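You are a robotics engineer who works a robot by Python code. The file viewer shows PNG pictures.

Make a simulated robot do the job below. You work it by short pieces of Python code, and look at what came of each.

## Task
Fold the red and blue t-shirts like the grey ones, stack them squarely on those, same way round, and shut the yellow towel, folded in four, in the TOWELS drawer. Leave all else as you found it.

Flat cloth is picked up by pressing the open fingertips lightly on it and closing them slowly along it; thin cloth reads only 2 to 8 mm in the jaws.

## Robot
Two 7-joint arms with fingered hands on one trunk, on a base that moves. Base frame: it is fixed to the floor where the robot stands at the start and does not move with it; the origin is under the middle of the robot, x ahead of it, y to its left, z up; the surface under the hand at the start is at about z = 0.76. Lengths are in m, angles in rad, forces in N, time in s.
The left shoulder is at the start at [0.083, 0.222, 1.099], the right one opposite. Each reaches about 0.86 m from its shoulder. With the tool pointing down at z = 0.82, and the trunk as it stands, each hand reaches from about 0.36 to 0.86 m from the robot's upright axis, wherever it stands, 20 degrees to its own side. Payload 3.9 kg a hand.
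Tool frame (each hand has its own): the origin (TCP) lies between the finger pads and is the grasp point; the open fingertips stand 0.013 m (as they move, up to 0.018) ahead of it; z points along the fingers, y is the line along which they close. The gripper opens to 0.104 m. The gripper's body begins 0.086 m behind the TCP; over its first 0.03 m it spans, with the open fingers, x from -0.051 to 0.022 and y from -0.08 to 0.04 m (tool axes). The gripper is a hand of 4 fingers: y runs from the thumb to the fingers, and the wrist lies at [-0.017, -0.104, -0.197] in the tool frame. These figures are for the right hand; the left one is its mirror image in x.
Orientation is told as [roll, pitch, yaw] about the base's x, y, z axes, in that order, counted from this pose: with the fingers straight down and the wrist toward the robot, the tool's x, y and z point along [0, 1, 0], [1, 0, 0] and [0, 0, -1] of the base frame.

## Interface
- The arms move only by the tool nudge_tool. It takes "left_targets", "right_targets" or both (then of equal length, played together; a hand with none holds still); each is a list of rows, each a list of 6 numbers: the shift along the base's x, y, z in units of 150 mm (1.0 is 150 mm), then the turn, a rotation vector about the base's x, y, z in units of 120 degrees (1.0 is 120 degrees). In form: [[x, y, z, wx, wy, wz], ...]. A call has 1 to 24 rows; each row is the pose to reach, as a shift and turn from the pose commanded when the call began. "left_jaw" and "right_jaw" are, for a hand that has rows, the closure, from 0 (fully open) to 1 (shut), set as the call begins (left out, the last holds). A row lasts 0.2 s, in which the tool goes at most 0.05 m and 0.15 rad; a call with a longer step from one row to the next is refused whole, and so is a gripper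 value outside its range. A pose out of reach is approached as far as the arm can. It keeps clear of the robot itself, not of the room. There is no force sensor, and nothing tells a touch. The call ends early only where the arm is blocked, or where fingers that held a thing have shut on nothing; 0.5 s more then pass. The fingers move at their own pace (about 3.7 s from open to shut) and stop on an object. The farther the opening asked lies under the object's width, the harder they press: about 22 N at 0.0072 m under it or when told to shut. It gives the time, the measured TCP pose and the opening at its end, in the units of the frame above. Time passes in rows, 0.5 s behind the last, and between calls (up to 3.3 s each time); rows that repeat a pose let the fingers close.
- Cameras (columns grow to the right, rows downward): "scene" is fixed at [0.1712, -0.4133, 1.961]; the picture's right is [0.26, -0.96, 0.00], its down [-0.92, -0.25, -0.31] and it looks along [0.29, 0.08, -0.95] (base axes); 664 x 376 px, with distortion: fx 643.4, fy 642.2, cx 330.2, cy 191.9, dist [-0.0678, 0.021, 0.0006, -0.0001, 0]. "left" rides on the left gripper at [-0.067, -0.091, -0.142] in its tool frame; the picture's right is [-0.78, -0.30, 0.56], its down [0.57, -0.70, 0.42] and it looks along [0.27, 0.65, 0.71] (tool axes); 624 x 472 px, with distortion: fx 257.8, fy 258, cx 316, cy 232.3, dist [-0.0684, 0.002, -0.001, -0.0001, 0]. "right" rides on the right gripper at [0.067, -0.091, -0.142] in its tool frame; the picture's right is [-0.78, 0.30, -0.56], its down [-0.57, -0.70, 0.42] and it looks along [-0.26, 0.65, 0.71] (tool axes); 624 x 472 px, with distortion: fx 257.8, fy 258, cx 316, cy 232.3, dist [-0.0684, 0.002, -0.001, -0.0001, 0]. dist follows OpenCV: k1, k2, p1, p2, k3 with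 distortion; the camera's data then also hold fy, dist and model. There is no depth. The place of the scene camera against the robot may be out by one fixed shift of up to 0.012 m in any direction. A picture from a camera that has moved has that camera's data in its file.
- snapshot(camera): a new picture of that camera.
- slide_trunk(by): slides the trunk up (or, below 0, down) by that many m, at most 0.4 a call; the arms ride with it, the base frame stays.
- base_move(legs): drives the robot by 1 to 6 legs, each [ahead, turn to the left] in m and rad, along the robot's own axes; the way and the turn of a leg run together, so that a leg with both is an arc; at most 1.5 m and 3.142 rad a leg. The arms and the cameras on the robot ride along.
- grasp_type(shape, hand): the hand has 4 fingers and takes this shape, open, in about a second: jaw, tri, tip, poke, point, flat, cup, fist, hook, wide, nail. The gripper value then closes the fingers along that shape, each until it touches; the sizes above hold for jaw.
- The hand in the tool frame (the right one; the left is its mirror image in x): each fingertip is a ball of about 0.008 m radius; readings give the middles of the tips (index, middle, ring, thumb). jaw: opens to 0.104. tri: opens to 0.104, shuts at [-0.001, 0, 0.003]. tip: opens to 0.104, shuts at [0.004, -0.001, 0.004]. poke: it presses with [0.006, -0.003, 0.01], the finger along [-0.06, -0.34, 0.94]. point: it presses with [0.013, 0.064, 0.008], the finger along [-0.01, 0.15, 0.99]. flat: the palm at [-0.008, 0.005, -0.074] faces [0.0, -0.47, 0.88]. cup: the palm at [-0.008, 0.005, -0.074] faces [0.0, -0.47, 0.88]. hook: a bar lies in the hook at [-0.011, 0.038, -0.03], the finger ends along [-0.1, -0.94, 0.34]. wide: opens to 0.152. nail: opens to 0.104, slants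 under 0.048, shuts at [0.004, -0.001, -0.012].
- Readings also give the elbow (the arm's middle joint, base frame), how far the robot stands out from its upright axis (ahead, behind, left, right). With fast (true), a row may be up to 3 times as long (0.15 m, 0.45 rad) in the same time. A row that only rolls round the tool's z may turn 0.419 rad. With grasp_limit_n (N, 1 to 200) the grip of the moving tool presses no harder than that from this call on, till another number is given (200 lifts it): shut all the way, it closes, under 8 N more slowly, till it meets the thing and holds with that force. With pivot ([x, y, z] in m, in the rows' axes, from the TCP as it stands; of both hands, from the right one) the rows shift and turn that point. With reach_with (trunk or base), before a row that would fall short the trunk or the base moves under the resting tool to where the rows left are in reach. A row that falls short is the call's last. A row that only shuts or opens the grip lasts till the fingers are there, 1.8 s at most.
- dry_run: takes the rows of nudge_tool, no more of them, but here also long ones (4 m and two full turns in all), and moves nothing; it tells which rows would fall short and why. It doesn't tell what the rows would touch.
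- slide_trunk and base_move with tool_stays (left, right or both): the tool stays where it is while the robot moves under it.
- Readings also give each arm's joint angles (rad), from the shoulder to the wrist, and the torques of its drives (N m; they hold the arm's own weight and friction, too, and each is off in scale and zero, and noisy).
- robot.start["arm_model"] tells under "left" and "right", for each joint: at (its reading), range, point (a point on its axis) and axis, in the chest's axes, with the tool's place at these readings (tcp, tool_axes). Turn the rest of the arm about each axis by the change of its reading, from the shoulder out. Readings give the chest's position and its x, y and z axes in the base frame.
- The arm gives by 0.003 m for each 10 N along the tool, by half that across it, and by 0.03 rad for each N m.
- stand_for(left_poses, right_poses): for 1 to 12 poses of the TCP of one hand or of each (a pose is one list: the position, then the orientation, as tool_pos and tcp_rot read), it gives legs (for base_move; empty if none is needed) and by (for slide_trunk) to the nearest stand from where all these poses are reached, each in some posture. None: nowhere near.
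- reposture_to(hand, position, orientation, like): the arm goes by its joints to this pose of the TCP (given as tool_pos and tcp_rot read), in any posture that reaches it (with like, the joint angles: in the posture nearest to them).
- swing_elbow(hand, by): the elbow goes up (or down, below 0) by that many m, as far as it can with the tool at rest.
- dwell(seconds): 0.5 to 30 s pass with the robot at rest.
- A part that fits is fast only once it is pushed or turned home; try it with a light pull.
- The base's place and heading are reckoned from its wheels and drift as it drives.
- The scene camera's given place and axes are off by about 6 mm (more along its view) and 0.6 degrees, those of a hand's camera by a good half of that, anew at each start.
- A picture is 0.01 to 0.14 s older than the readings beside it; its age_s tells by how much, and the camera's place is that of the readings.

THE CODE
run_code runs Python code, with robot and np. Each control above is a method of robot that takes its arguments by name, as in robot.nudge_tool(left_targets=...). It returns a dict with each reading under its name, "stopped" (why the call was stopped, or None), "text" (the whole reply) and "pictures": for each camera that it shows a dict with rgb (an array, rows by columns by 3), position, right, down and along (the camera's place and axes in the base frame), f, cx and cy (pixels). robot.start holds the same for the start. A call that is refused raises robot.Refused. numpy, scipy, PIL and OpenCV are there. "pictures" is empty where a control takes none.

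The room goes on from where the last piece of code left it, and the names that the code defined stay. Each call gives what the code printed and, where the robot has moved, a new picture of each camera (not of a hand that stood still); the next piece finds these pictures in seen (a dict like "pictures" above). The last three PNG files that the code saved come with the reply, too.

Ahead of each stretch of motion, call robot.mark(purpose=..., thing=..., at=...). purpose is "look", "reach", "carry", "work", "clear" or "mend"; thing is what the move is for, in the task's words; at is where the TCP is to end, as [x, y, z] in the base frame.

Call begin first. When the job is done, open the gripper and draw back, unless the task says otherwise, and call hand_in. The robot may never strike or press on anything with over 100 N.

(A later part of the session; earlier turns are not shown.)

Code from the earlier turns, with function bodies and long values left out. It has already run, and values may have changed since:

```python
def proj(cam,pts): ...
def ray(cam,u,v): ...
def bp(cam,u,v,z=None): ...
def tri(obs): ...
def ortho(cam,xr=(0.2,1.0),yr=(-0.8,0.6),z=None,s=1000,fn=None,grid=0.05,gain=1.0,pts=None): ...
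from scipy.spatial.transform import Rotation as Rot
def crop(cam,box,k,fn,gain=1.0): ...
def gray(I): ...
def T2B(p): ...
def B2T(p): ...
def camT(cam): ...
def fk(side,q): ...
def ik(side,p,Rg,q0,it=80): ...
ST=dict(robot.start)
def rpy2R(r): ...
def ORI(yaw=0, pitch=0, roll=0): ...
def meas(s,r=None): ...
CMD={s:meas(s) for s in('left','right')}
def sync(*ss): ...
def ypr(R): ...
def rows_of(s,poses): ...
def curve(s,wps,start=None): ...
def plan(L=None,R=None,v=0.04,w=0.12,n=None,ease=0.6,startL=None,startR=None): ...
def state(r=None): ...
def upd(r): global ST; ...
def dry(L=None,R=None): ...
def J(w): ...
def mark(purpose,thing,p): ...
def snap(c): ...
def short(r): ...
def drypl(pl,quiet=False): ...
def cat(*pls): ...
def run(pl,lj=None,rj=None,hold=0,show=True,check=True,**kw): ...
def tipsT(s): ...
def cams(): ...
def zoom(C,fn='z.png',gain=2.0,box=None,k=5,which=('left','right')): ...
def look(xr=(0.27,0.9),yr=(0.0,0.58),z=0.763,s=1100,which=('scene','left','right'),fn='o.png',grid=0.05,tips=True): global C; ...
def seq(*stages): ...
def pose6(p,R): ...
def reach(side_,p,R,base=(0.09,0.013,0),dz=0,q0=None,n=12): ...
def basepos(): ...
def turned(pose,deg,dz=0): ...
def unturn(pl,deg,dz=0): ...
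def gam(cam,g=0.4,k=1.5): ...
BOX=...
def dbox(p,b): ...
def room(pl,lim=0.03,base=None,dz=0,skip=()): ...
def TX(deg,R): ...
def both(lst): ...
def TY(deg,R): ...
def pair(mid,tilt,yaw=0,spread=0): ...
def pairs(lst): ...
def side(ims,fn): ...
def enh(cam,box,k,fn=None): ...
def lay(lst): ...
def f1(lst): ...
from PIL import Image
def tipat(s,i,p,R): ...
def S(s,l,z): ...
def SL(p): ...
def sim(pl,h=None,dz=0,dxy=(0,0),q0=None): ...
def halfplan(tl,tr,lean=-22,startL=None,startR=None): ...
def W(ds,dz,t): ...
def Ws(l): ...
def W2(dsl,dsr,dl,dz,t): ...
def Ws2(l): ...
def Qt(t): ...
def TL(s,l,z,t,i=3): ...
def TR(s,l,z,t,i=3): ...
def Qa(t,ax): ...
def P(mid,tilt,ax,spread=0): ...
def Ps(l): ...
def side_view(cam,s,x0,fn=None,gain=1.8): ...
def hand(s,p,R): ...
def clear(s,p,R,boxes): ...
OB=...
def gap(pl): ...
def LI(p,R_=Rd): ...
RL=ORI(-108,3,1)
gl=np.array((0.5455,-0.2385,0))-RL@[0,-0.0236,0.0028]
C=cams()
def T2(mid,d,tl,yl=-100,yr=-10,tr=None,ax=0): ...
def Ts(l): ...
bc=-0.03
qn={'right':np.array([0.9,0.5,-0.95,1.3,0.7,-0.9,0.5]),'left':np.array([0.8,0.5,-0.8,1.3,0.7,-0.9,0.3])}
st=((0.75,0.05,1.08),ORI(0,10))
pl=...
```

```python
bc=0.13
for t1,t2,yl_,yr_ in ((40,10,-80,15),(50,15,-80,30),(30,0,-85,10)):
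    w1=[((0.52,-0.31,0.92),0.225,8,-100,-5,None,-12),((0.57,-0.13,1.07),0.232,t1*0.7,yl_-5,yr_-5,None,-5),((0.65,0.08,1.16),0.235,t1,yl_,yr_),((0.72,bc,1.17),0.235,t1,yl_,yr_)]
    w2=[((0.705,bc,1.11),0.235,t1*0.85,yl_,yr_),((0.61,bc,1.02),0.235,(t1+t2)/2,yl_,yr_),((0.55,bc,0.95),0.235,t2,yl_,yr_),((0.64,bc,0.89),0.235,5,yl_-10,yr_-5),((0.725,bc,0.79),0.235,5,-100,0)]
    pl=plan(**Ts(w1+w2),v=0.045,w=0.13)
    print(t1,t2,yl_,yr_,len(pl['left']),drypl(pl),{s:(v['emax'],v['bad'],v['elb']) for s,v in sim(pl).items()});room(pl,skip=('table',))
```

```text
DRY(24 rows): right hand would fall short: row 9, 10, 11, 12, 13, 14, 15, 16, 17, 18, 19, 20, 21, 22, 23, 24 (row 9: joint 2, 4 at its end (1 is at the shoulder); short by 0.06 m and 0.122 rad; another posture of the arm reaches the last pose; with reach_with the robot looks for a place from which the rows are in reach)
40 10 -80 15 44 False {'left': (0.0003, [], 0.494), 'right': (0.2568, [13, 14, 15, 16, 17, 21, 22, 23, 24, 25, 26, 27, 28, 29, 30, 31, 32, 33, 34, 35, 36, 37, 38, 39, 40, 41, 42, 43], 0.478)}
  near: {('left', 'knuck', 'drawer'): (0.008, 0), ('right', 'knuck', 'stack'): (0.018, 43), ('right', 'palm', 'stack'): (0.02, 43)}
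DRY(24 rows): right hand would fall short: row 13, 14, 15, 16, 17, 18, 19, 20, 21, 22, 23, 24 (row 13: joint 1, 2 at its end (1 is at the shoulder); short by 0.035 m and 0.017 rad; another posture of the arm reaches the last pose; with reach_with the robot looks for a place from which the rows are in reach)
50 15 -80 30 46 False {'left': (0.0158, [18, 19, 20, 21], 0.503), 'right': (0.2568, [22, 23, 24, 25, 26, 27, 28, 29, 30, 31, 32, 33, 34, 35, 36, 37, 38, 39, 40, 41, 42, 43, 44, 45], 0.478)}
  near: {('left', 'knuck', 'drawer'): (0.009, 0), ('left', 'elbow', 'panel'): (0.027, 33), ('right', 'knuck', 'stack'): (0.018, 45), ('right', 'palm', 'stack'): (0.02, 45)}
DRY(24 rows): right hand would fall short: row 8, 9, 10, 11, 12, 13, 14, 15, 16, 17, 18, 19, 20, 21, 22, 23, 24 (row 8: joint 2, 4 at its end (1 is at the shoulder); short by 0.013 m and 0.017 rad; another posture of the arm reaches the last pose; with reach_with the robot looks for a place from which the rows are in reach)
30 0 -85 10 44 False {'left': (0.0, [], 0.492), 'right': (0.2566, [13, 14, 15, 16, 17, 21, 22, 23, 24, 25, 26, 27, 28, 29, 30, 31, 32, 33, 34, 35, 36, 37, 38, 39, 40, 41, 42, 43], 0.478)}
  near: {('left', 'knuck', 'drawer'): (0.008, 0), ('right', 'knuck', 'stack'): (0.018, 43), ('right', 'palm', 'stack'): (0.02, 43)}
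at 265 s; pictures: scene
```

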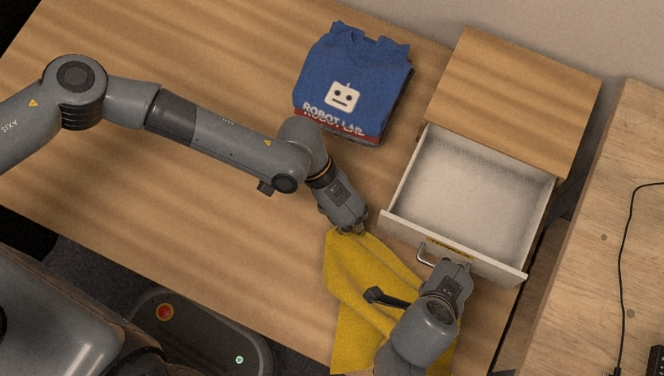

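```python
def tochest(p,R):
    c,h=basepos();Rb=Rot.from_euler('z',h,degrees=True).as_matrix();o=np.array([c[0],c[1],ST['chest position'][2]]);return Rb.T@(np.array(p)-o),Rb.T@R,Rb,o
def family(s,pose,q0,steps=14,sgn=-1,step=0.12):
    p,R_,Rb,o=tochest(*pose);q,_,_=ik(s,p,R_,q0);out=[]
    for k in range(steps):
        t,Rr,pts,axs=fk(s,q);Jm=np.vstack([np.cross(axs,t-pts).T,axs.T]);nv=np.linalg.svd(Jm)[2][-1]
        dz=(fk(s,q+1e-3*nv)[2][3]-pts[3])[2];nv*=sgn*np.sign(dz)
        q,e,pts=ik(s,p,R_,q+step*nv);out.append((q.copy(),e,(pts@Rb.T+o)[3]))
    return out
t1,t2,yl_,yr_=35,5,-85,12
bc=0.14
w1=[((0.52,-0.30,0.93),0.225,8,-100,-5,None,-12),((0.58,-0.13,1.07),0.232,t1*0.7,yl_-5,yr_-5,None,-5),((0.66,0.08,1.16),0.235,t1,yl_,yr_),((0.72,bc,1.17),0.235,t1,yl_,yr_)]
w2=[((0.705,bc,1.11),0.235,t1*0.85,yl_,yr_),((0.61,bc,1.02),0.235,(t1+t2)/2,yl_,yr_),((0.55,bc,0.95),0.235,t2,yl_,yr_),((0.64,bc,0.89),0.235,5,yl_-10,yr_-5),((0.725,bc,0.79),0.235,5,-100,0)]
pl=plan(**Ts(w1+w2),v=0.045,w=0.13)
for q,e,el in family('right',CMD['right'],ST['right_joint angles'],24)[::2]:
    r=sim({'right':pl['right']},q0={'right':q})['right'];print(q.round(2),round(e,4),el.round(3),r['emax'],r['bad'][:3])
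```

```text
[ 0.4   2.11 -1.19  2.29  0.49 -0.33  1.48] 0.0 [ 0.11  -0.48   1.302] 0.2629 [12, 13, 14]
[ 0.57  2.09 -1.34  2.3   0.53 -0.35  1.42] 0.0 [ 0.105 -0.482  1.296] 0.2629 [12, 13, 14]
[ 0.73  2.09 -1.5   2.31  0.55 -0.38  1.36] 0.0 [ 0.1   -0.484  1.29 ] 0.2629 [12, 13, 14]
[ 0.9   2.08 -1.66  2.31  0.57 -0.4   1.31] 0.0 [ 0.096 -0.485  1.285] 0.2629 [12, 13, 14]
[ 1.07  2.08 -1.82  2.31  0.59 -0.42  1.27] 0.0 [ 0.092 -0.486  1.28 ] 0.2629 [12, 13, 14]
[ 1.24  2.09 -1.99  2.31  0.6  -0.44  1.23] 0.0 [ 0.088 -0.487  1.274] 0.2629 [12, 13, 14]
[ 1.41  2.1  -2.15  2.31  0.62 -0.46  1.18] 0.0 [ 0.084 -0.487  1.267] 0.0377 [8, 9, 10]
[ 1.58  2.12 -2.31  2.31  0.63 -0.49  1.13] 0.0 [ 0.079 -0.488  1.26 ] 0.0377 [8, 9, 10]
[ 1.75  2.14 -2.46  2.3   0.66 -0.52  1.08] 0.0 [ 0.073 -0.488  1.25 ] 0.0377 [8, 9, 10]
[ 1.84  2.16 -2.54  2.3   0.67 -0.54  1.05] 0.0 [ 0.069 -0.488  1.244] 0.0377 [8, 9, 10]
[ 1.84  2.16 -2.54  2.3   0.67 -0.54  1.05] 0.0 [ 0.069 -0.488  1.244] 0.0377 [8, 9, 10]
[ 1.84  2.16 -2.54  2.3   0.67 -0.54  1.05] 0.0 [ 0.069 -0.488  1.244] 0.0377 [8, 9, 10]
at 265 s; pictures: none, as the robot has not moved
```

```python
def family2(s,pose,q0,steps,j,sg,step=0.15):
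    p,R_,Rb,o=tochest(*pose);q,_,_=ik(s,p,R_,q0);out=[];prev=None
    for k in range(steps):
        t,Rr,pts,axs=fk(s,q);Jm=np.vstack([np.cross(axs,t-pts).T,axs.T]);nv=np.linalg.svd(Jm)[2][-1]
        nv*=np.sign(nv[j])*sg if prev is None else np.sign(nv@prev);prev=nv
        q,e,pts=ik(s,p,R_,q+step*nv);out.append((q.copy(),e,(pts@Rb.T+o)[3]))
    return out
for q,e,el in family2('right',CMD['right'],ST['right_joint angles'],40,2,1)[::3]:
    r=sim({'right':pl['right']},q0={'right':q})['right'];print(q.round(2),round(e,4),el.round(3),r['emax'],r['bad'][:3])
q=np.array(ST['right_joint angles'])
for i,x in enumerate(pl['right'][:14]):
    p,R_,Rb,o=tochest(*x);q,e,pts=ik('right',p,R_,q);print(i,x[0].round(2),q.round(2),(pts@Rb.T+o)[3].round(2))
```

```text
[ 0.22  2.13 -1.03  2.27  0.43 -0.29  1.57] 0.0 [ 0.117 -0.476  1.309] 0.2629 [12, 13, 14]
[-0.03  2.18 -0.82  2.23  0.26 -0.23  1.8 ] 0.0 [ 0.131 -0.469  1.323] 0.2629 [12, 13, 14]
[-0.18  2.24 -0.7   2.17  0.01 -0.16  2.1 ] 0.0 [ 0.144 -0.462  1.334] 0.2629 [12, 13, 14]
[-0.27  2.28 -0.63  2.11 -0.27 -0.11  2.42] 0.0 [ 0.154 -0.456  1.34 ] 0.2629 [12, 13, 14]
[-0.32  2.3  -0.57  2.05 -0.56 -0.06  2.75] 0.0 [ 0.161 -0.453  1.344] 0.2629 [12, 13, 14]
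[-0.34  2.31 -0.53  2.02 -0.77 -0.03  2.97] 0.0 [ 0.164 -0.451  1.346] 0.2629 [12, 13, 14]
[-0.34  2.31 -0.53  2.02 -0.77 -0.03  2.97] 0.0 [ 0.164 -0.451  1.346] 0.2629 [12, 13, 14]
[-0.34  2.31 -0.53  2.02 -0.77 -0.03  2.97] 0.0 [ 0.164 -0.451  1.346] 0.2629 [12, 13, 14]
[-0.34  2.31 -0.53  2.02 -0.77 -0.03  2.97] 0.0 [ 0.164 -0.451  1.346] 0.2629 [12, 13, 14]
[-0.34  2.31 -0.53  2.02 -0.77 -0.03  2.97] 0.0 [ 0.164 -0.451  1.346] 0.2629 [12, 13, 14]
[-0.34  2.31 -0.53  2.02 -0.77 -0.03  2.97] 0.0 [ 0.164 -0.451  1.346] 0.2629 [12, 13, 14]
[-0.34  2.31 -0.53  2.02 -0.77 -0.03  2.97] 0.0 [ 0.164 -0.451  1.346] 0.2629 [12, 13, 14]
[-0.34  2.31 -0.53  2.02 -0.77 -0.03  2.97] 0.0 [ 0.164 -0.451  1.346] 0.2629 [12, 13, 14]
[-0.34  2.31 -0.53  2.02 -0.77 -0.03  2.97] 0.0 [ 0.164 -0.451  1.346] 0.2629 [12, 13, 14]
0 [ 0.47 -0.46  0.88] [ 0.35  2.13 -1.15  2.29  0.39 -0.32  1.59] [ 0.11 -0.48  1.31]
1 [ 0.47 -0.45  0.88] [ 0.38  2.13 -1.18  2.3   0.33 -0.32  1.66] [ 0.11 -0.48  1.31]
2 [ 0.48 -0.45  0.89] [ 0.41  2.14 -1.2   2.32  0.27 -0.34  1.72] [ 0.11 -0.48  1.31]
3 [ 0.48 -0.44  0.89] [ 0.44  2.15 -1.22  2.34  0.23 -0.36  1.77] [ 0.1  -0.47  1.31]
4 [ 0.48 -0.44  0.9 ] [ 0.46  2.16 -1.23  2.36  0.19 -0.39  1.82] [ 0.1  -0.47  1.31]
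5 [ 0.49 -0.43  0.91] [ 0.48  2.17 -1.23  2.39  0.17 -0.42  1.86] [ 0.1  -0.47  1.32]
6 [ 0.49 -0.42  0.92] [ 0.5   2.18 -1.22  2.42  0.15 -0.46  1.89] [ 0.1  -0.47  1.32]
7 [ 0.5  -0.41  0.93] [ 0.51  2.18 -1.21  2.45  0.15 -0.5   1.91] [ 0.1  -0.47  1.32]
8 [ 0.5  -0.4   0.94] [ 0.53  2.19 -1.2   2.48  0.12 -0.5   1.92] [ 0.1  -0.47  1.32]
9 [ 0.51 -0.38  0.96] [ 0.32  2.26 -0.95  2.48  0.04 -0.47  2.07] [ 0.11 -0.46  1.34]
10 [ 0.52 -0.36  0.98] [ 0.16  2.36 -0.75  2.48 -0.07 -0.44  2.26] [ 0.12 -0.44  1.37]
11 [ 0.53 -0.34  1.  ] [ 0.08  2.47 -0.6   2.48 -0.16 -0.41  2.45] [ 0.13 -0.41  1.39]
12 [ 0.54 -0.31  1.02] [ 0.05  2.54 -0.49  2.48 -0.18 -0.4   2.54] [ 0.14 -0.4   1.41]
13 [ 0.55 -0.28  1.05] [ 0.04  2.54 -0.38  2.48 -0.12 -0.41  2.49] [ 0.14 -0.39  1.41]
at 265 s; pictures: none, as the robot has not moved
```

```python
import itertools
res=[]
for y1,y2,y3,tA,tB in itertools.product((25,50),(40,70),(15,35),(0,15),(15,35)):
    w1=[((0.53,-0.31,0.92),0.225,8,-100,y1,tA*0.5,-12),((0.59,-0.15,1.06),0.232,22,-90,y2,tA,-5),((0.66,0.07,1.15),0.235,35,-85,(y2+y3)/2,tB),((0.72,bc,1.17),0.235,35,-85,y3,tB)]
    w2=[((0.705,bc,1.11),0.235,30,-85,y3,tB*0.8),((0.61,bc,1.02),0.235,20,-85,y3,tB*0.5),((0.55,bc,0.95),0.235,5,-85,y3,5),((0.64,bc,0.89),0.235,5,-95,y3-8),((0.725,bc,0.79),0.235,5,-100,5)]
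    pl=plan(**Ts(w1+w2),v=0.045,w=0.13)
    r=sim(pl)['right'];ok=drypl(pl,True)
    res.append((ok,r['emax'],y1,y2,y3,tA,tB,len(pl['left'])))
for r in sorted(res,key=lambda x:(not x[0],x[1])):print(r)
```

```text
(True, 0.2598, 25, 70, 15, 15, 15, 45)
(True, 0.2599, 25, 40, 15, 15, 35, 42)
(True, 0.2599, 25, 70, 15, 0, 35, 44)
(True, 0.2599, 25, 70, 15, 15, 35, 45)
(True, 0.2599, 50, 40, 15, 0, 15, 48)
(True, 0.2599, 50, 40, 15, 0, 35, 48)
(True, 0.2599, 50, 40, 15, 15, 35, 48)
(True, 0.2599, 50, 70, 15, 0, 15, 45)
(True, 0.2599, 50, 70, 15, 0, 35, 45)
(True, 0.2599, 50, 70, 15, 15, 35, 46)
(True, 0.26, 25, 40, 15, 0, 15, 42)
(True, 0.26, 25, 40, 15, 0, 35, 42)
(True, 0.26, 25, 40, 15, 15, 15, 42)
(True, 0.26, 25, 70, 15, 0, 15, 45)
(True, 0.2602, 25, 40, 35, 15, 35, 42)
(True, 0.2602, 50, 40, 15, 15, 15, 48)
(True, 0.2602, 50, 70, 35, 0, 15, 45)
(True, 0.2602, 50, 70, 35, 0, 35, 45)
(True, 0.2603, 25, 40, 35, 0, 15, 42)
(True, 0.2603, 25, 40, 35, 0, 35, 42)
(True, 0.2603, 25, 40, 35, 15, 15, 42)
(True, 0.2603, 25, 70, 35, 0, 15, 44)
(True, 0.2603, 25, 70, 35, 0, 35, 44)
(True, 0.2603, 25, 70, 35, 15, 15, 44)
(True, 0.2603, 25, 70, 35, 15, 35, 44)
(True, 0.2603, 50, 40, 35, 0, 15, 48)
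(True, 0.2603, 50, 40, 35, 0, 35, 48)
(True, 0.2603, 50, 70, 35, 15, 15, 45)
(True, 0.2603, 50, 70, 35, 15, 35, 45)
(True, 0.2604, 50, 40, 35, 15, 15, 48)
(True, 0.2604, 50, 40, 35, 15, 35, 48)
(False, 0.2599, 50, 70, 15, 15, 15, 46)
at 265 s; pictures: scene
```

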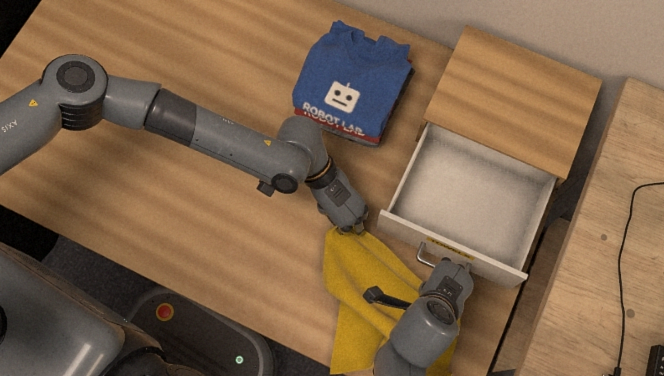

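```python
w1=[((0.525,-0.31,0.92),0.225,8,-100,25,7.5,-12),((0.58,-0.15,1.06),0.232,22,-90,40,15,-5),((0.655,0.07,1.15),0.235,35,-85,27,35),((0.72,bc,1.17),0.235,35,-85,15,35)]
pl=plan(**Ts(w1),v=0.04,w=0.13)
cc=[clear('left',p+[-0.007,0.006,0],R_,dict(OB,drawer=BOX['drawer'])) for p,R_ in pl['left']];print({k:min(c[k] for c in cc) for k in cc[0]})
cc=[clear('right',p,R_,dict(OB,drawer=BOX['drawer'])) for p,R_ in pl['right']];print({k:min(c[k] for c in cc) for k in cc[0]})
print([round(float(np.linalg.norm(a[0]-b[0])),3) for a,b in zip(pl['left'],pl['right'])])
mark('carry','yellow towel',pl['right'][-1][0])
run(pl)
C=cams()
Image.fromarray(np.hstack([C['left']['rgb'],C['right']['rgb']])).resize((1872,708),Image.LANCZOS).save('h.png')
```

```text
{'handle': 0.098, 'front': 0.013, 'bench': 0.324, 'drawer': 0.013}
{'handle': 0.053, 'front': 0.035, 'bench': 0.128, 'drawer': 0.035}
[0.228, 0.224, 0.222, 0.221, 0.222, 0.224, 0.227, 0.23, 0.231, 0.231, 0.231, 0.232, 0.233, 0.234, 0.234, 0.235, 0.235, 0.235, 0.235, 0.235, 0.235, 0.235, 0.235]
rows 23
left at [0.7201 0.2576 1.1702] [-86.    2.8  34.9] err mm [0.1 0.1 0.2] w 0.0 elbow [0.284 0.477 1.29 ] 
   q [1.63, 1.773, -1.328, 1.878, 2.248, -0.873, -1.204] tq [8.49, 3.79, 7.52, -4.31, -0.98, 0.65, 0.07] 
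   tips [[-0.007, 0.0037, 0.0055], [0.0111, 0.0094, 0.005], [0.0291, 0.0015, -0.0002], [0.0014, -0.0116, 0.0037]]
right at [0.7199 0.023  1.1701] [ 18.   33.7 -10.4] err mm [-0.1  0.5  0.1] w 0.0 elbow [ 0.422 -0.33   1.156] 
   q [1.312, 0.635, -1.04, 1.923, 0.321, -1.33, 1.114] tq [15.08, 3.26, 9.0, 0.2, -1.52, 0.01, 0.07] 
   tips [[0.0069, 0.0035, 0.0054], [-0.011, 0.0027, 0.0048], [-0.0294, -0.0003, -0.0004], [-0.001, -0.0097, 0.0036]]
t 270.9 stopped None chest [0.0882, -0.007, 1.175] base [0.0877, -0.0057, -0.278]
at 271 s; pictures: scene, right, left, h.png
```

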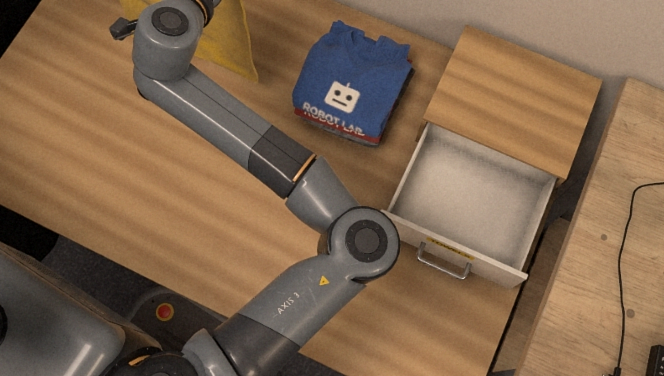

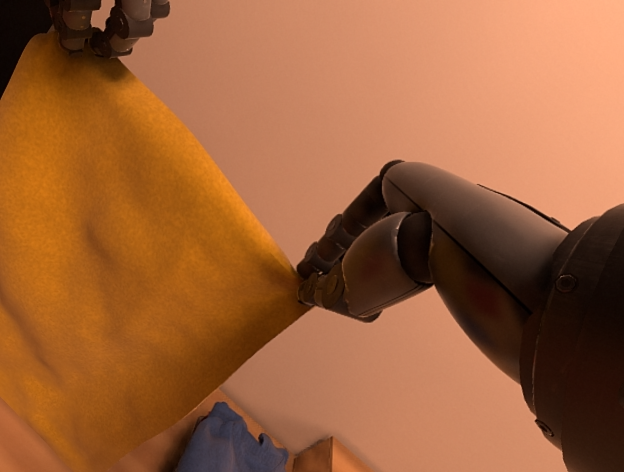

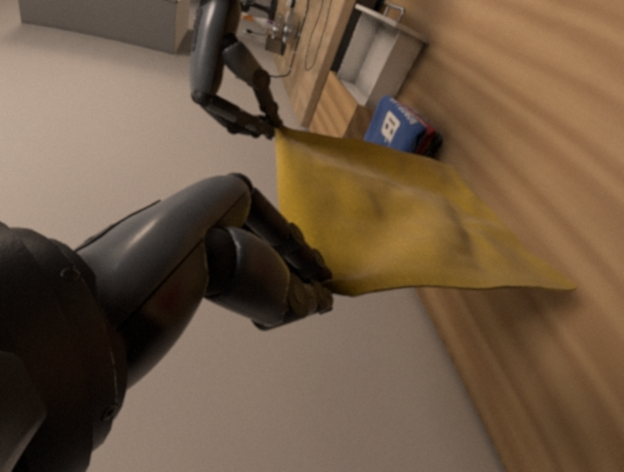

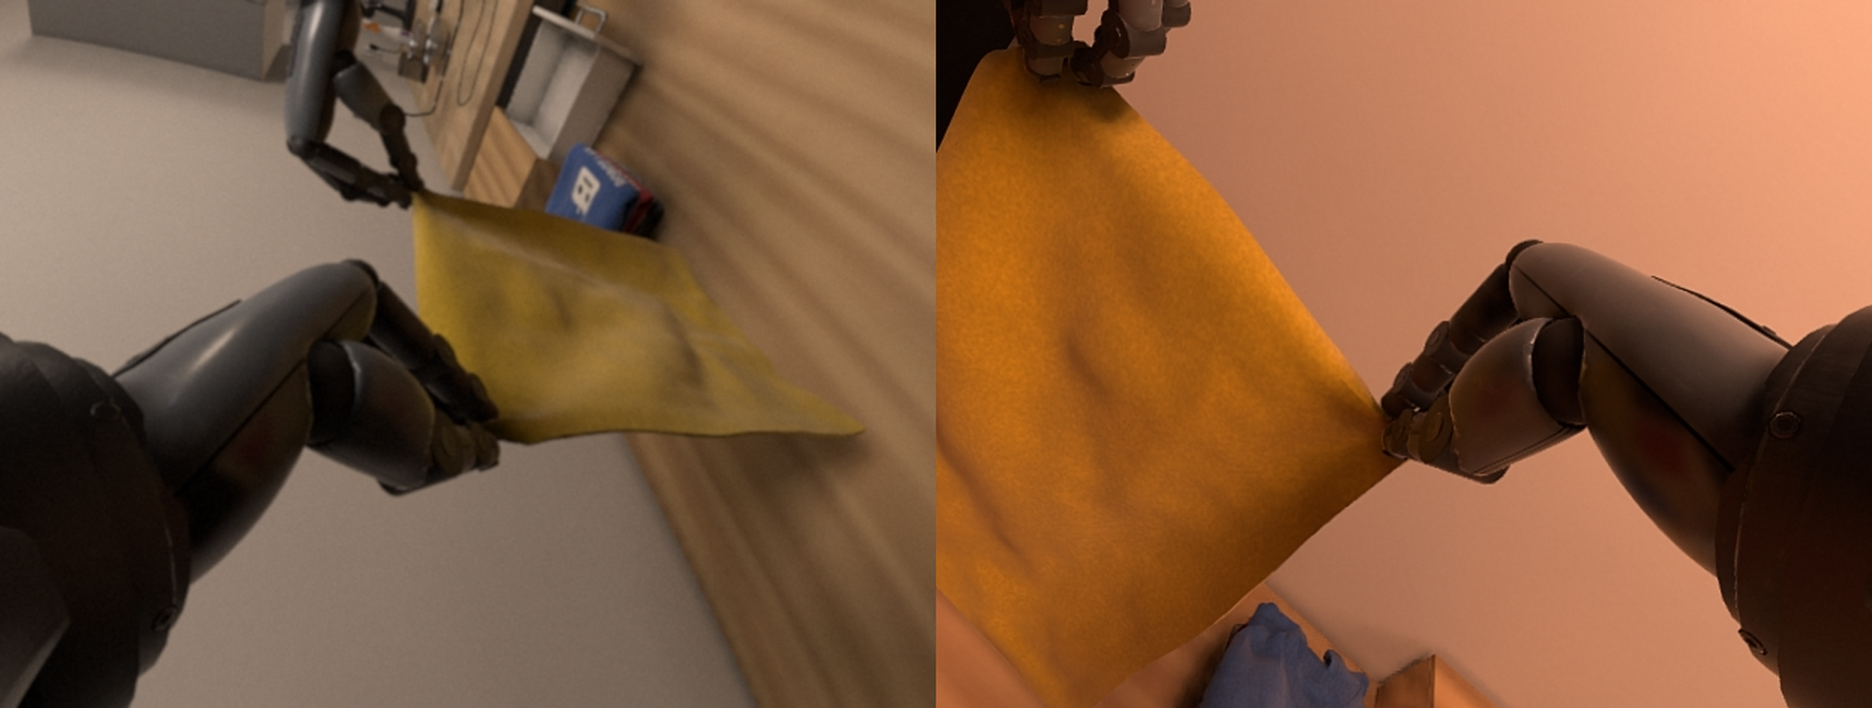

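```python
Lc,Rc,sc=C['left'],C['right'],C['scene']
crop(sc,(90,0,290,110),8,'z1.png',1.2);crop(Lc,(400,120,600,320),5,'z2.png',1.7)
print(tri([(sc,259,85),(Lc,452,166)]),tri([(sc,259,85),(Rc,96,472)]))
for z in (0.77,0.785,0.8,0.82): print(z,bp(Lc,576,287,z).round(3),bp(Lc,452,166,z).round(3),bp(sc,259,85,z).round(3))
```

```text
(array([0.72337191, 0.00462865, 0.81409847]), [array([ 1.7, -3.5]), array([ 3.5, -2.7])]) (array([0.72561232, 0.00805389, 0.80498229]), [array([ 1.1, -2.9]), array([-4.3,  5. ])])
0.77 [0.73  0.276 0.77 ] [ 0.747 -0.033  0.77 ] [0.733 0.019 0.77 ]
0.785 [0.725 0.278 0.785] [ 0.742 -0.021  0.785] [0.727 0.014 0.785]
0.8 [0.72 0.28 0.8 ] [ 0.737 -0.009  0.8  ] [0.721 0.009 0.8  ]
0.82 [0.714 0.283 0.82 ] [0.729 0.007 0.82 ] [0.713 0.002 0.82 ]
at 271 s; pictures: z1.png, z2.png
```

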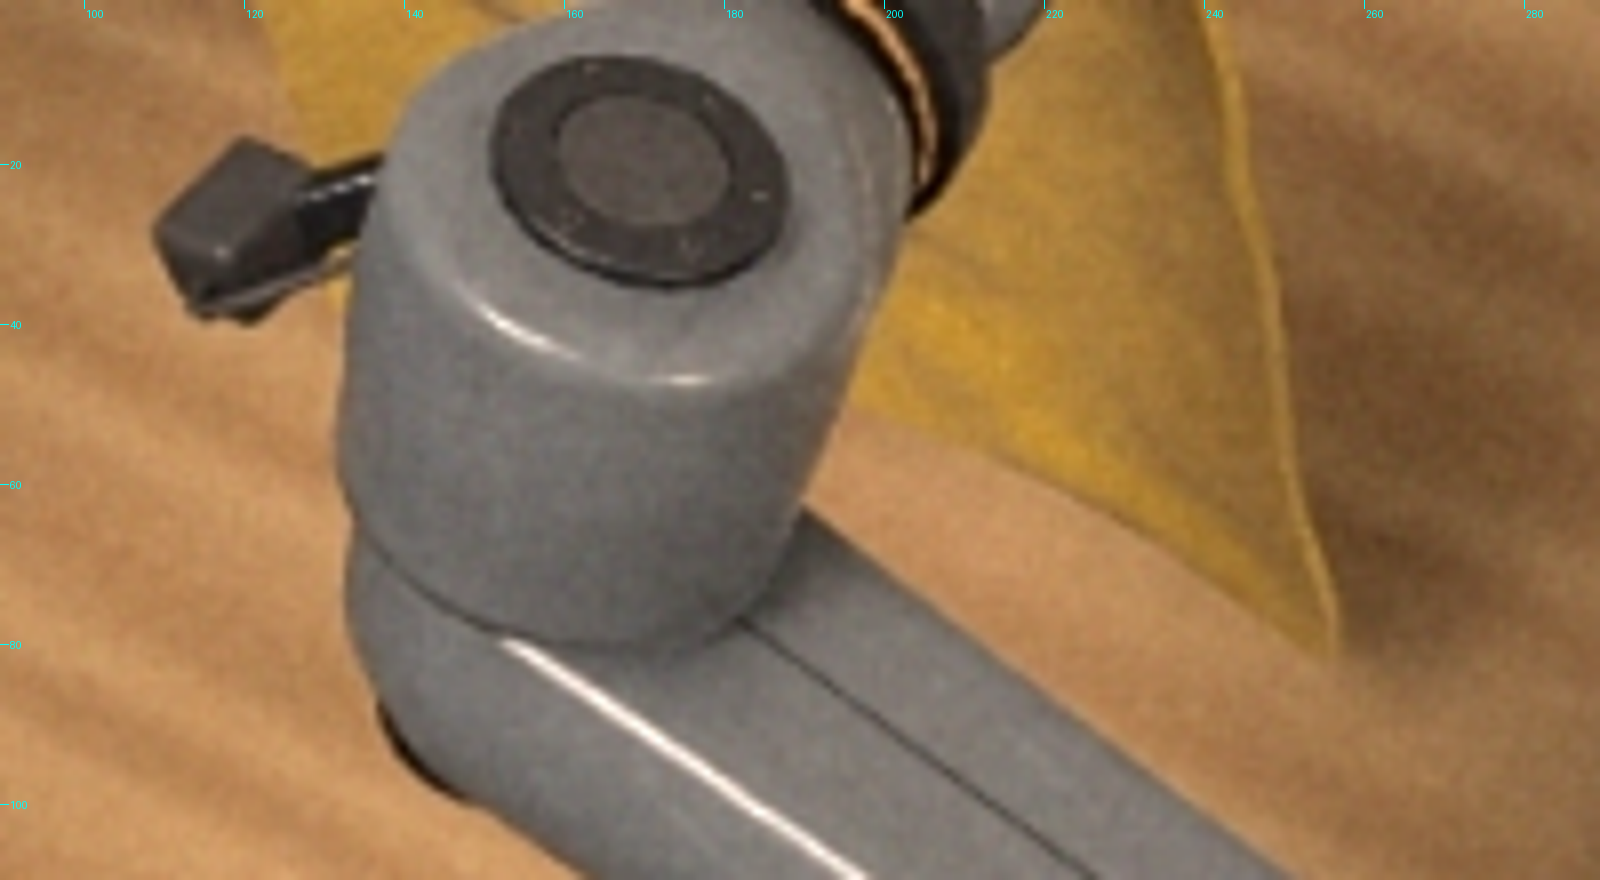

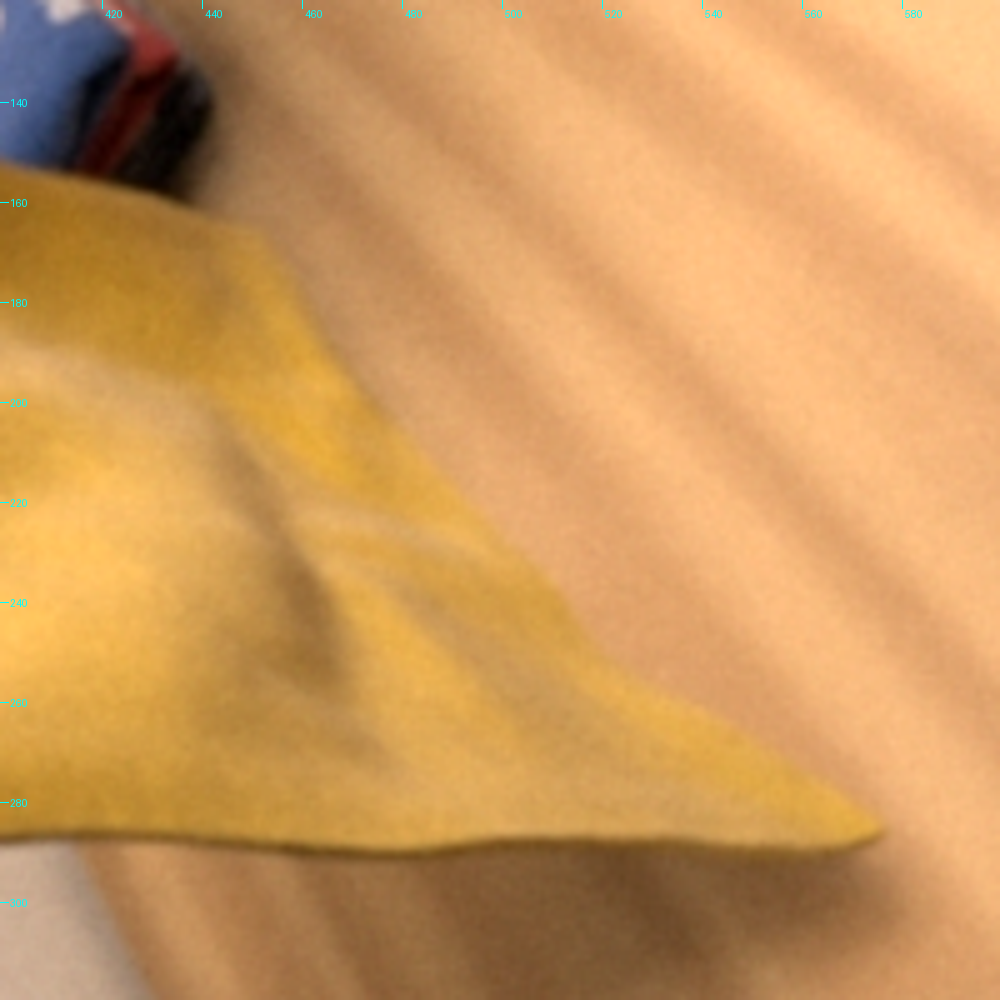

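```python
w2=[((0.717,bc,1.137),0.236,33,-85,15),((0.692,bc,1.114),0.237,30,-85,15),((0.655,bc,1.090),0.237,25,-86,15),((0.595,bc,1.033),0.237,15,-88,15),((0.515,bc,0.955),0.237,3,-90,15)]
w3=[((0.60,bc,0.91),0.237,3,-95,10),((0.685,bc,0.79),0.237,3,-100,0)]
pl=plan(**Ts(w2),v=0.022,w=0.1)
chk=cat(pl,plan(**Ts(w3),startL=pl['left'][-1],startR=pl['right'][-1]))
assert drypl(chk);room(chk,skip=('table',),lim=0.04)
mark('work','yellow towel: first fold',pl['right'][-1][0])
run(pl)
look(xr=(0.42,0.8),yr=(-0.05,0.33),z=0.763,s=1700)
Image.fromarray(np.hstack([C['left']['rgb'],C['right']['rgb']])).resize((1872,708),Image.LANCZOS).save('h.png')
```

```text
near: {('left', 'elbow', 'panel'): (0.036, 15), ('right', 'knuck', 'stack'): (0.027, 22), ('right', 'palm', 'stack'): (0.04, 22)}
rows 16
left at [0.515  0.2593 0.9545] [-89.8   0.3   3. ] err mm [ 0.   0.8 -0.5] w 0.0 elbow [0.22  0.492 1.279] 
   q [1.33, 2.005, -1.48, 2.299, 2.37, -0.909, -1.234] tq [5.41, 4.88, 5.84, -2.95, -0.38, 0.08, 0.08] 
   tips [[-0.007, 0.0037, 0.0055], [0.0108, 0.009, 0.0053], [0.0291, 0.0015, -0.0002], [-0.0001, -0.0119, 0.004]]
right at [0.5155 0.0224 0.9557] [14.8  3.  -1. ] err mm [0.5 0.9 0.7] w 0.0 elbow [ 0.375 -0.356  1.054] 
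   q [0.948, 0.639, -1.203, 2.361, 0.445, -1.649, 1.332] tq [10.92, 1.15, 6.4, 3.14, -1.57, -0.28, 0.08] 
   tips [[0.0075, 0.0043, 0.0035], [-0.011, 0.0027, 0.0048], [-0.0294, -0.0003, -0.0004], [-0.0006, -0.0107, 0.0041]]
t 278.1 stopped None chest [0.0888, -0.0066, 1.1737] base [0.0877, -0.0057, -0.278]
at 278 s; pictures: scene, right, left, o.png, h.png
```

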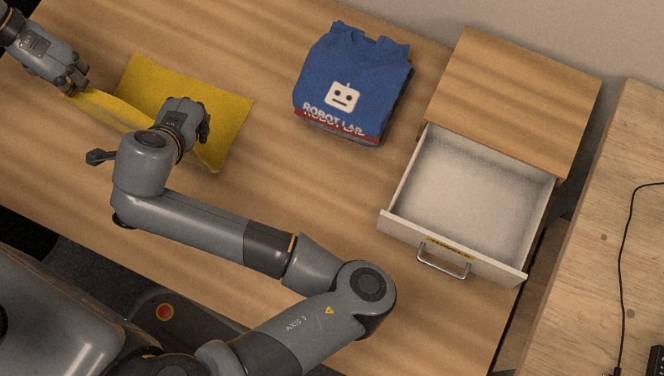

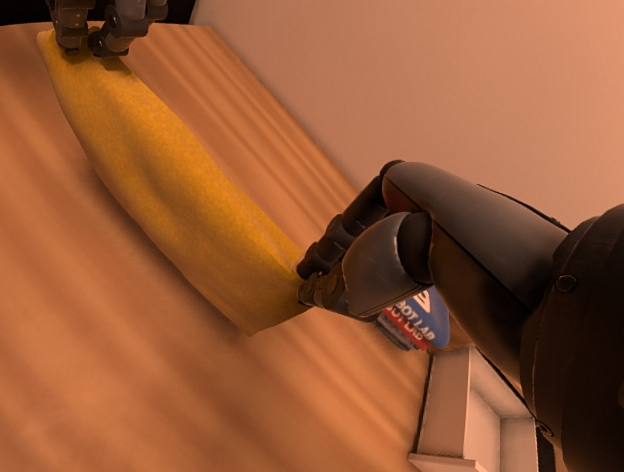

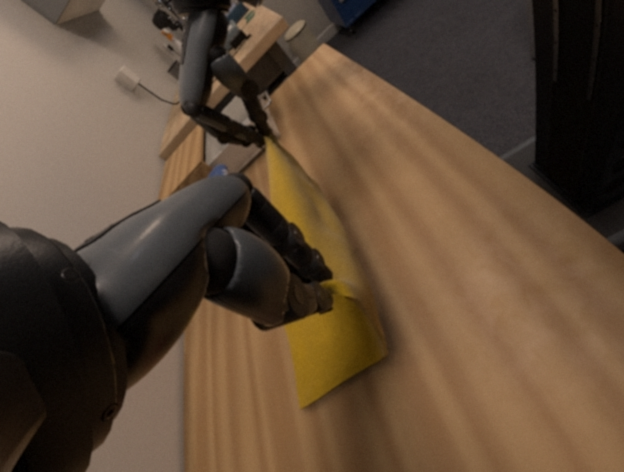

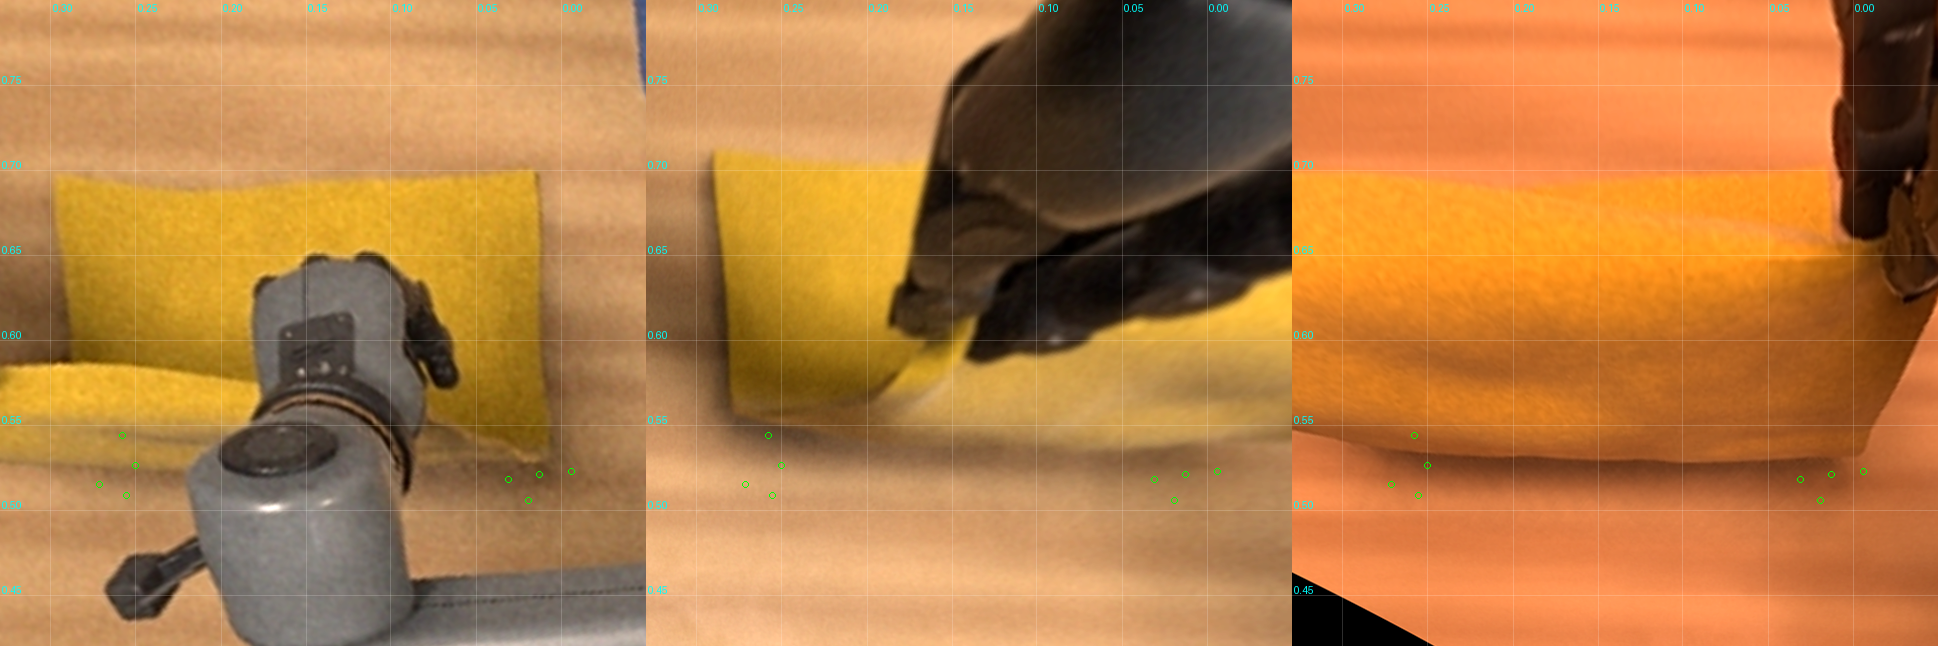

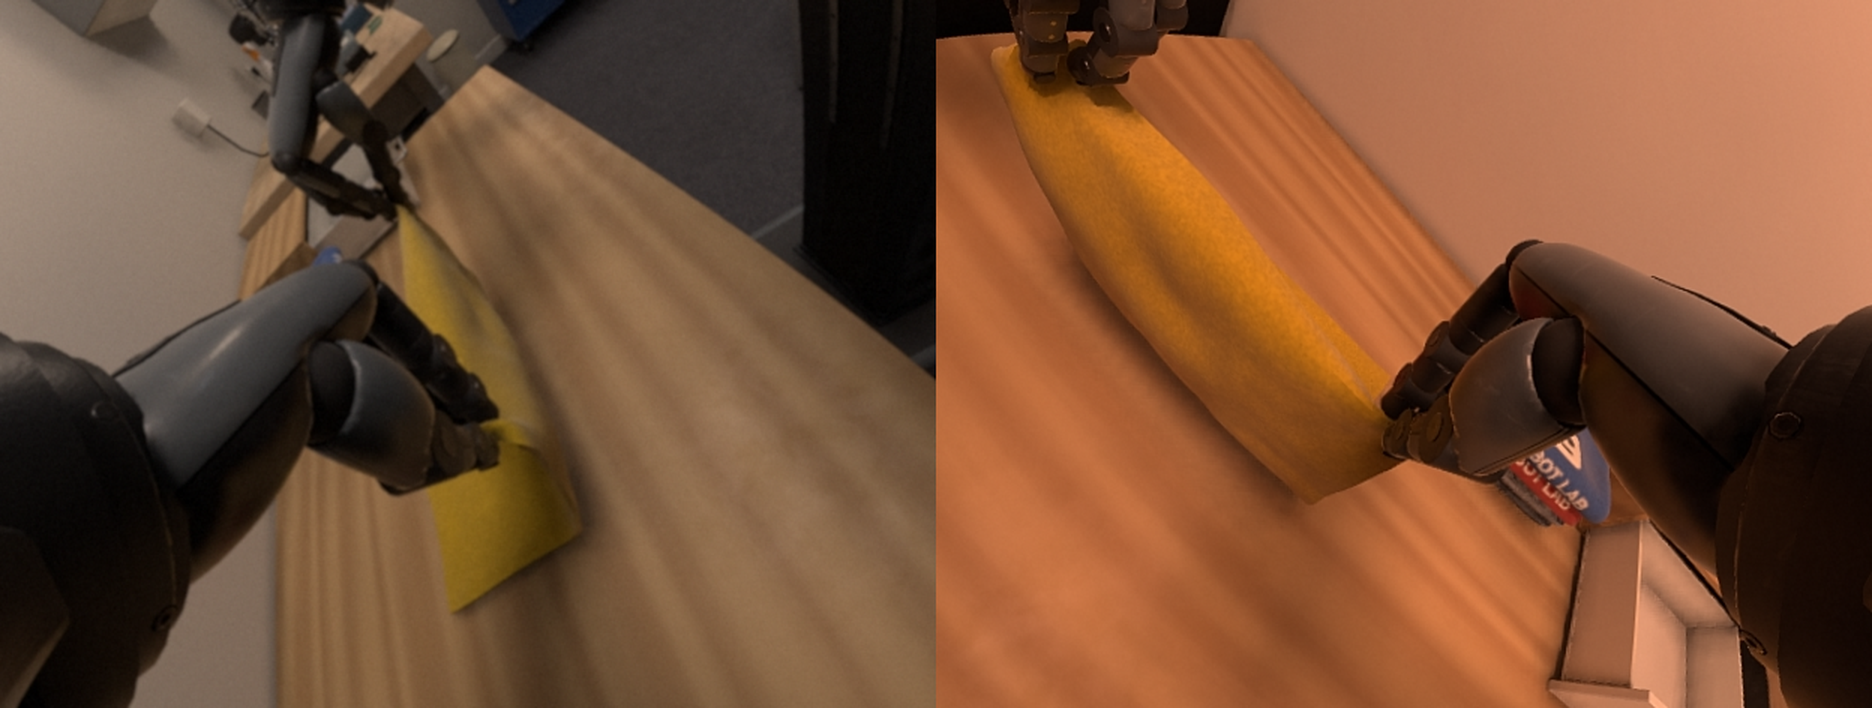

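```python
L=[((0.587,0.260,0.917),ORI(-95)),((0.648,0.262,0.852),ORI(-102)),((0.688,0.263,0.789),ORI(-106,3))]
R=[((0.583,0.024,0.916),ORI(8,3)),((0.642,0.026,0.85),ORI(-3,1)),((0.680,0.027,0.786),ORI(-12,0))]
pl=plan(L=L,R=R,v=0.024,w=0.1);room(pl,skip=('table',),lim=0.04)
print(min(clear('right',p,R_,{'s':BOX['stack']})['s'] for p,R_ in pl['right']))
mark('work','yellow towel: first fold',pl['right'][-1][0])
run(pl)
look(xr=(0.42,0.8),yr=(-0.05,0.33),z=0.766,s=1700)
Image.fromarray(np.hstack([C['left']['rgb'],C['right']['rgb']])).resize((1872,708),Image.LANCZOS).save('h.png')
```

```text
near: {('left', 'elbow', 'panel'): (0.037, 0), ('right', 'knuck', 'stack'): (0.027, 11)}
0.037
rows 12
left at [0.6878 0.2636 0.7886] [-105.7    2.9   -0.1] err mm [-0.2  0.6 -0.4] w 0.0 elbow [0.426 0.395 1.145] 
   q [1.119, 1.063, -1.431, 1.086, 2.41, -1.243, -1.787] tq [12.65, 8.82, 5.4, -1.13, 0.13, -0.06, 0.07] 
   tips [[-0.0072, 0.0052, 0.0056], [0.011, 0.0084, 0.0047], [0.0291, 0.0015, -0.0002], [-0.0001, -0.0119, 0.004]]
right at [0.68   0.0274 0.7862] [-11.8  -0.1   0.1] err mm [0.  0.4 0.2] w 0.0 elbow [ 0.387 -0.261  1.014] 
   q [0.937, 0.286, -1.306, 1.438, 0.323, -1.358, 1.543] tq [13.69, 0.66, 6.58, 3.09, -1.52, 0.08, 0.14] 
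   tips [[0.0066, 0.0031, 0.0045], [-0.011, 0.0027, 0.0048], [-0.0294, -0.0003, -0.0004], [-0.0014, -0.0106, 0.0039]]
t 281.2 stopped None chest [0.089, -0.0066, 1.1733] base [0.0877, -0.0057, -0.278]
at 281 s; pictures: scene, right, left, o.png, h.png
```

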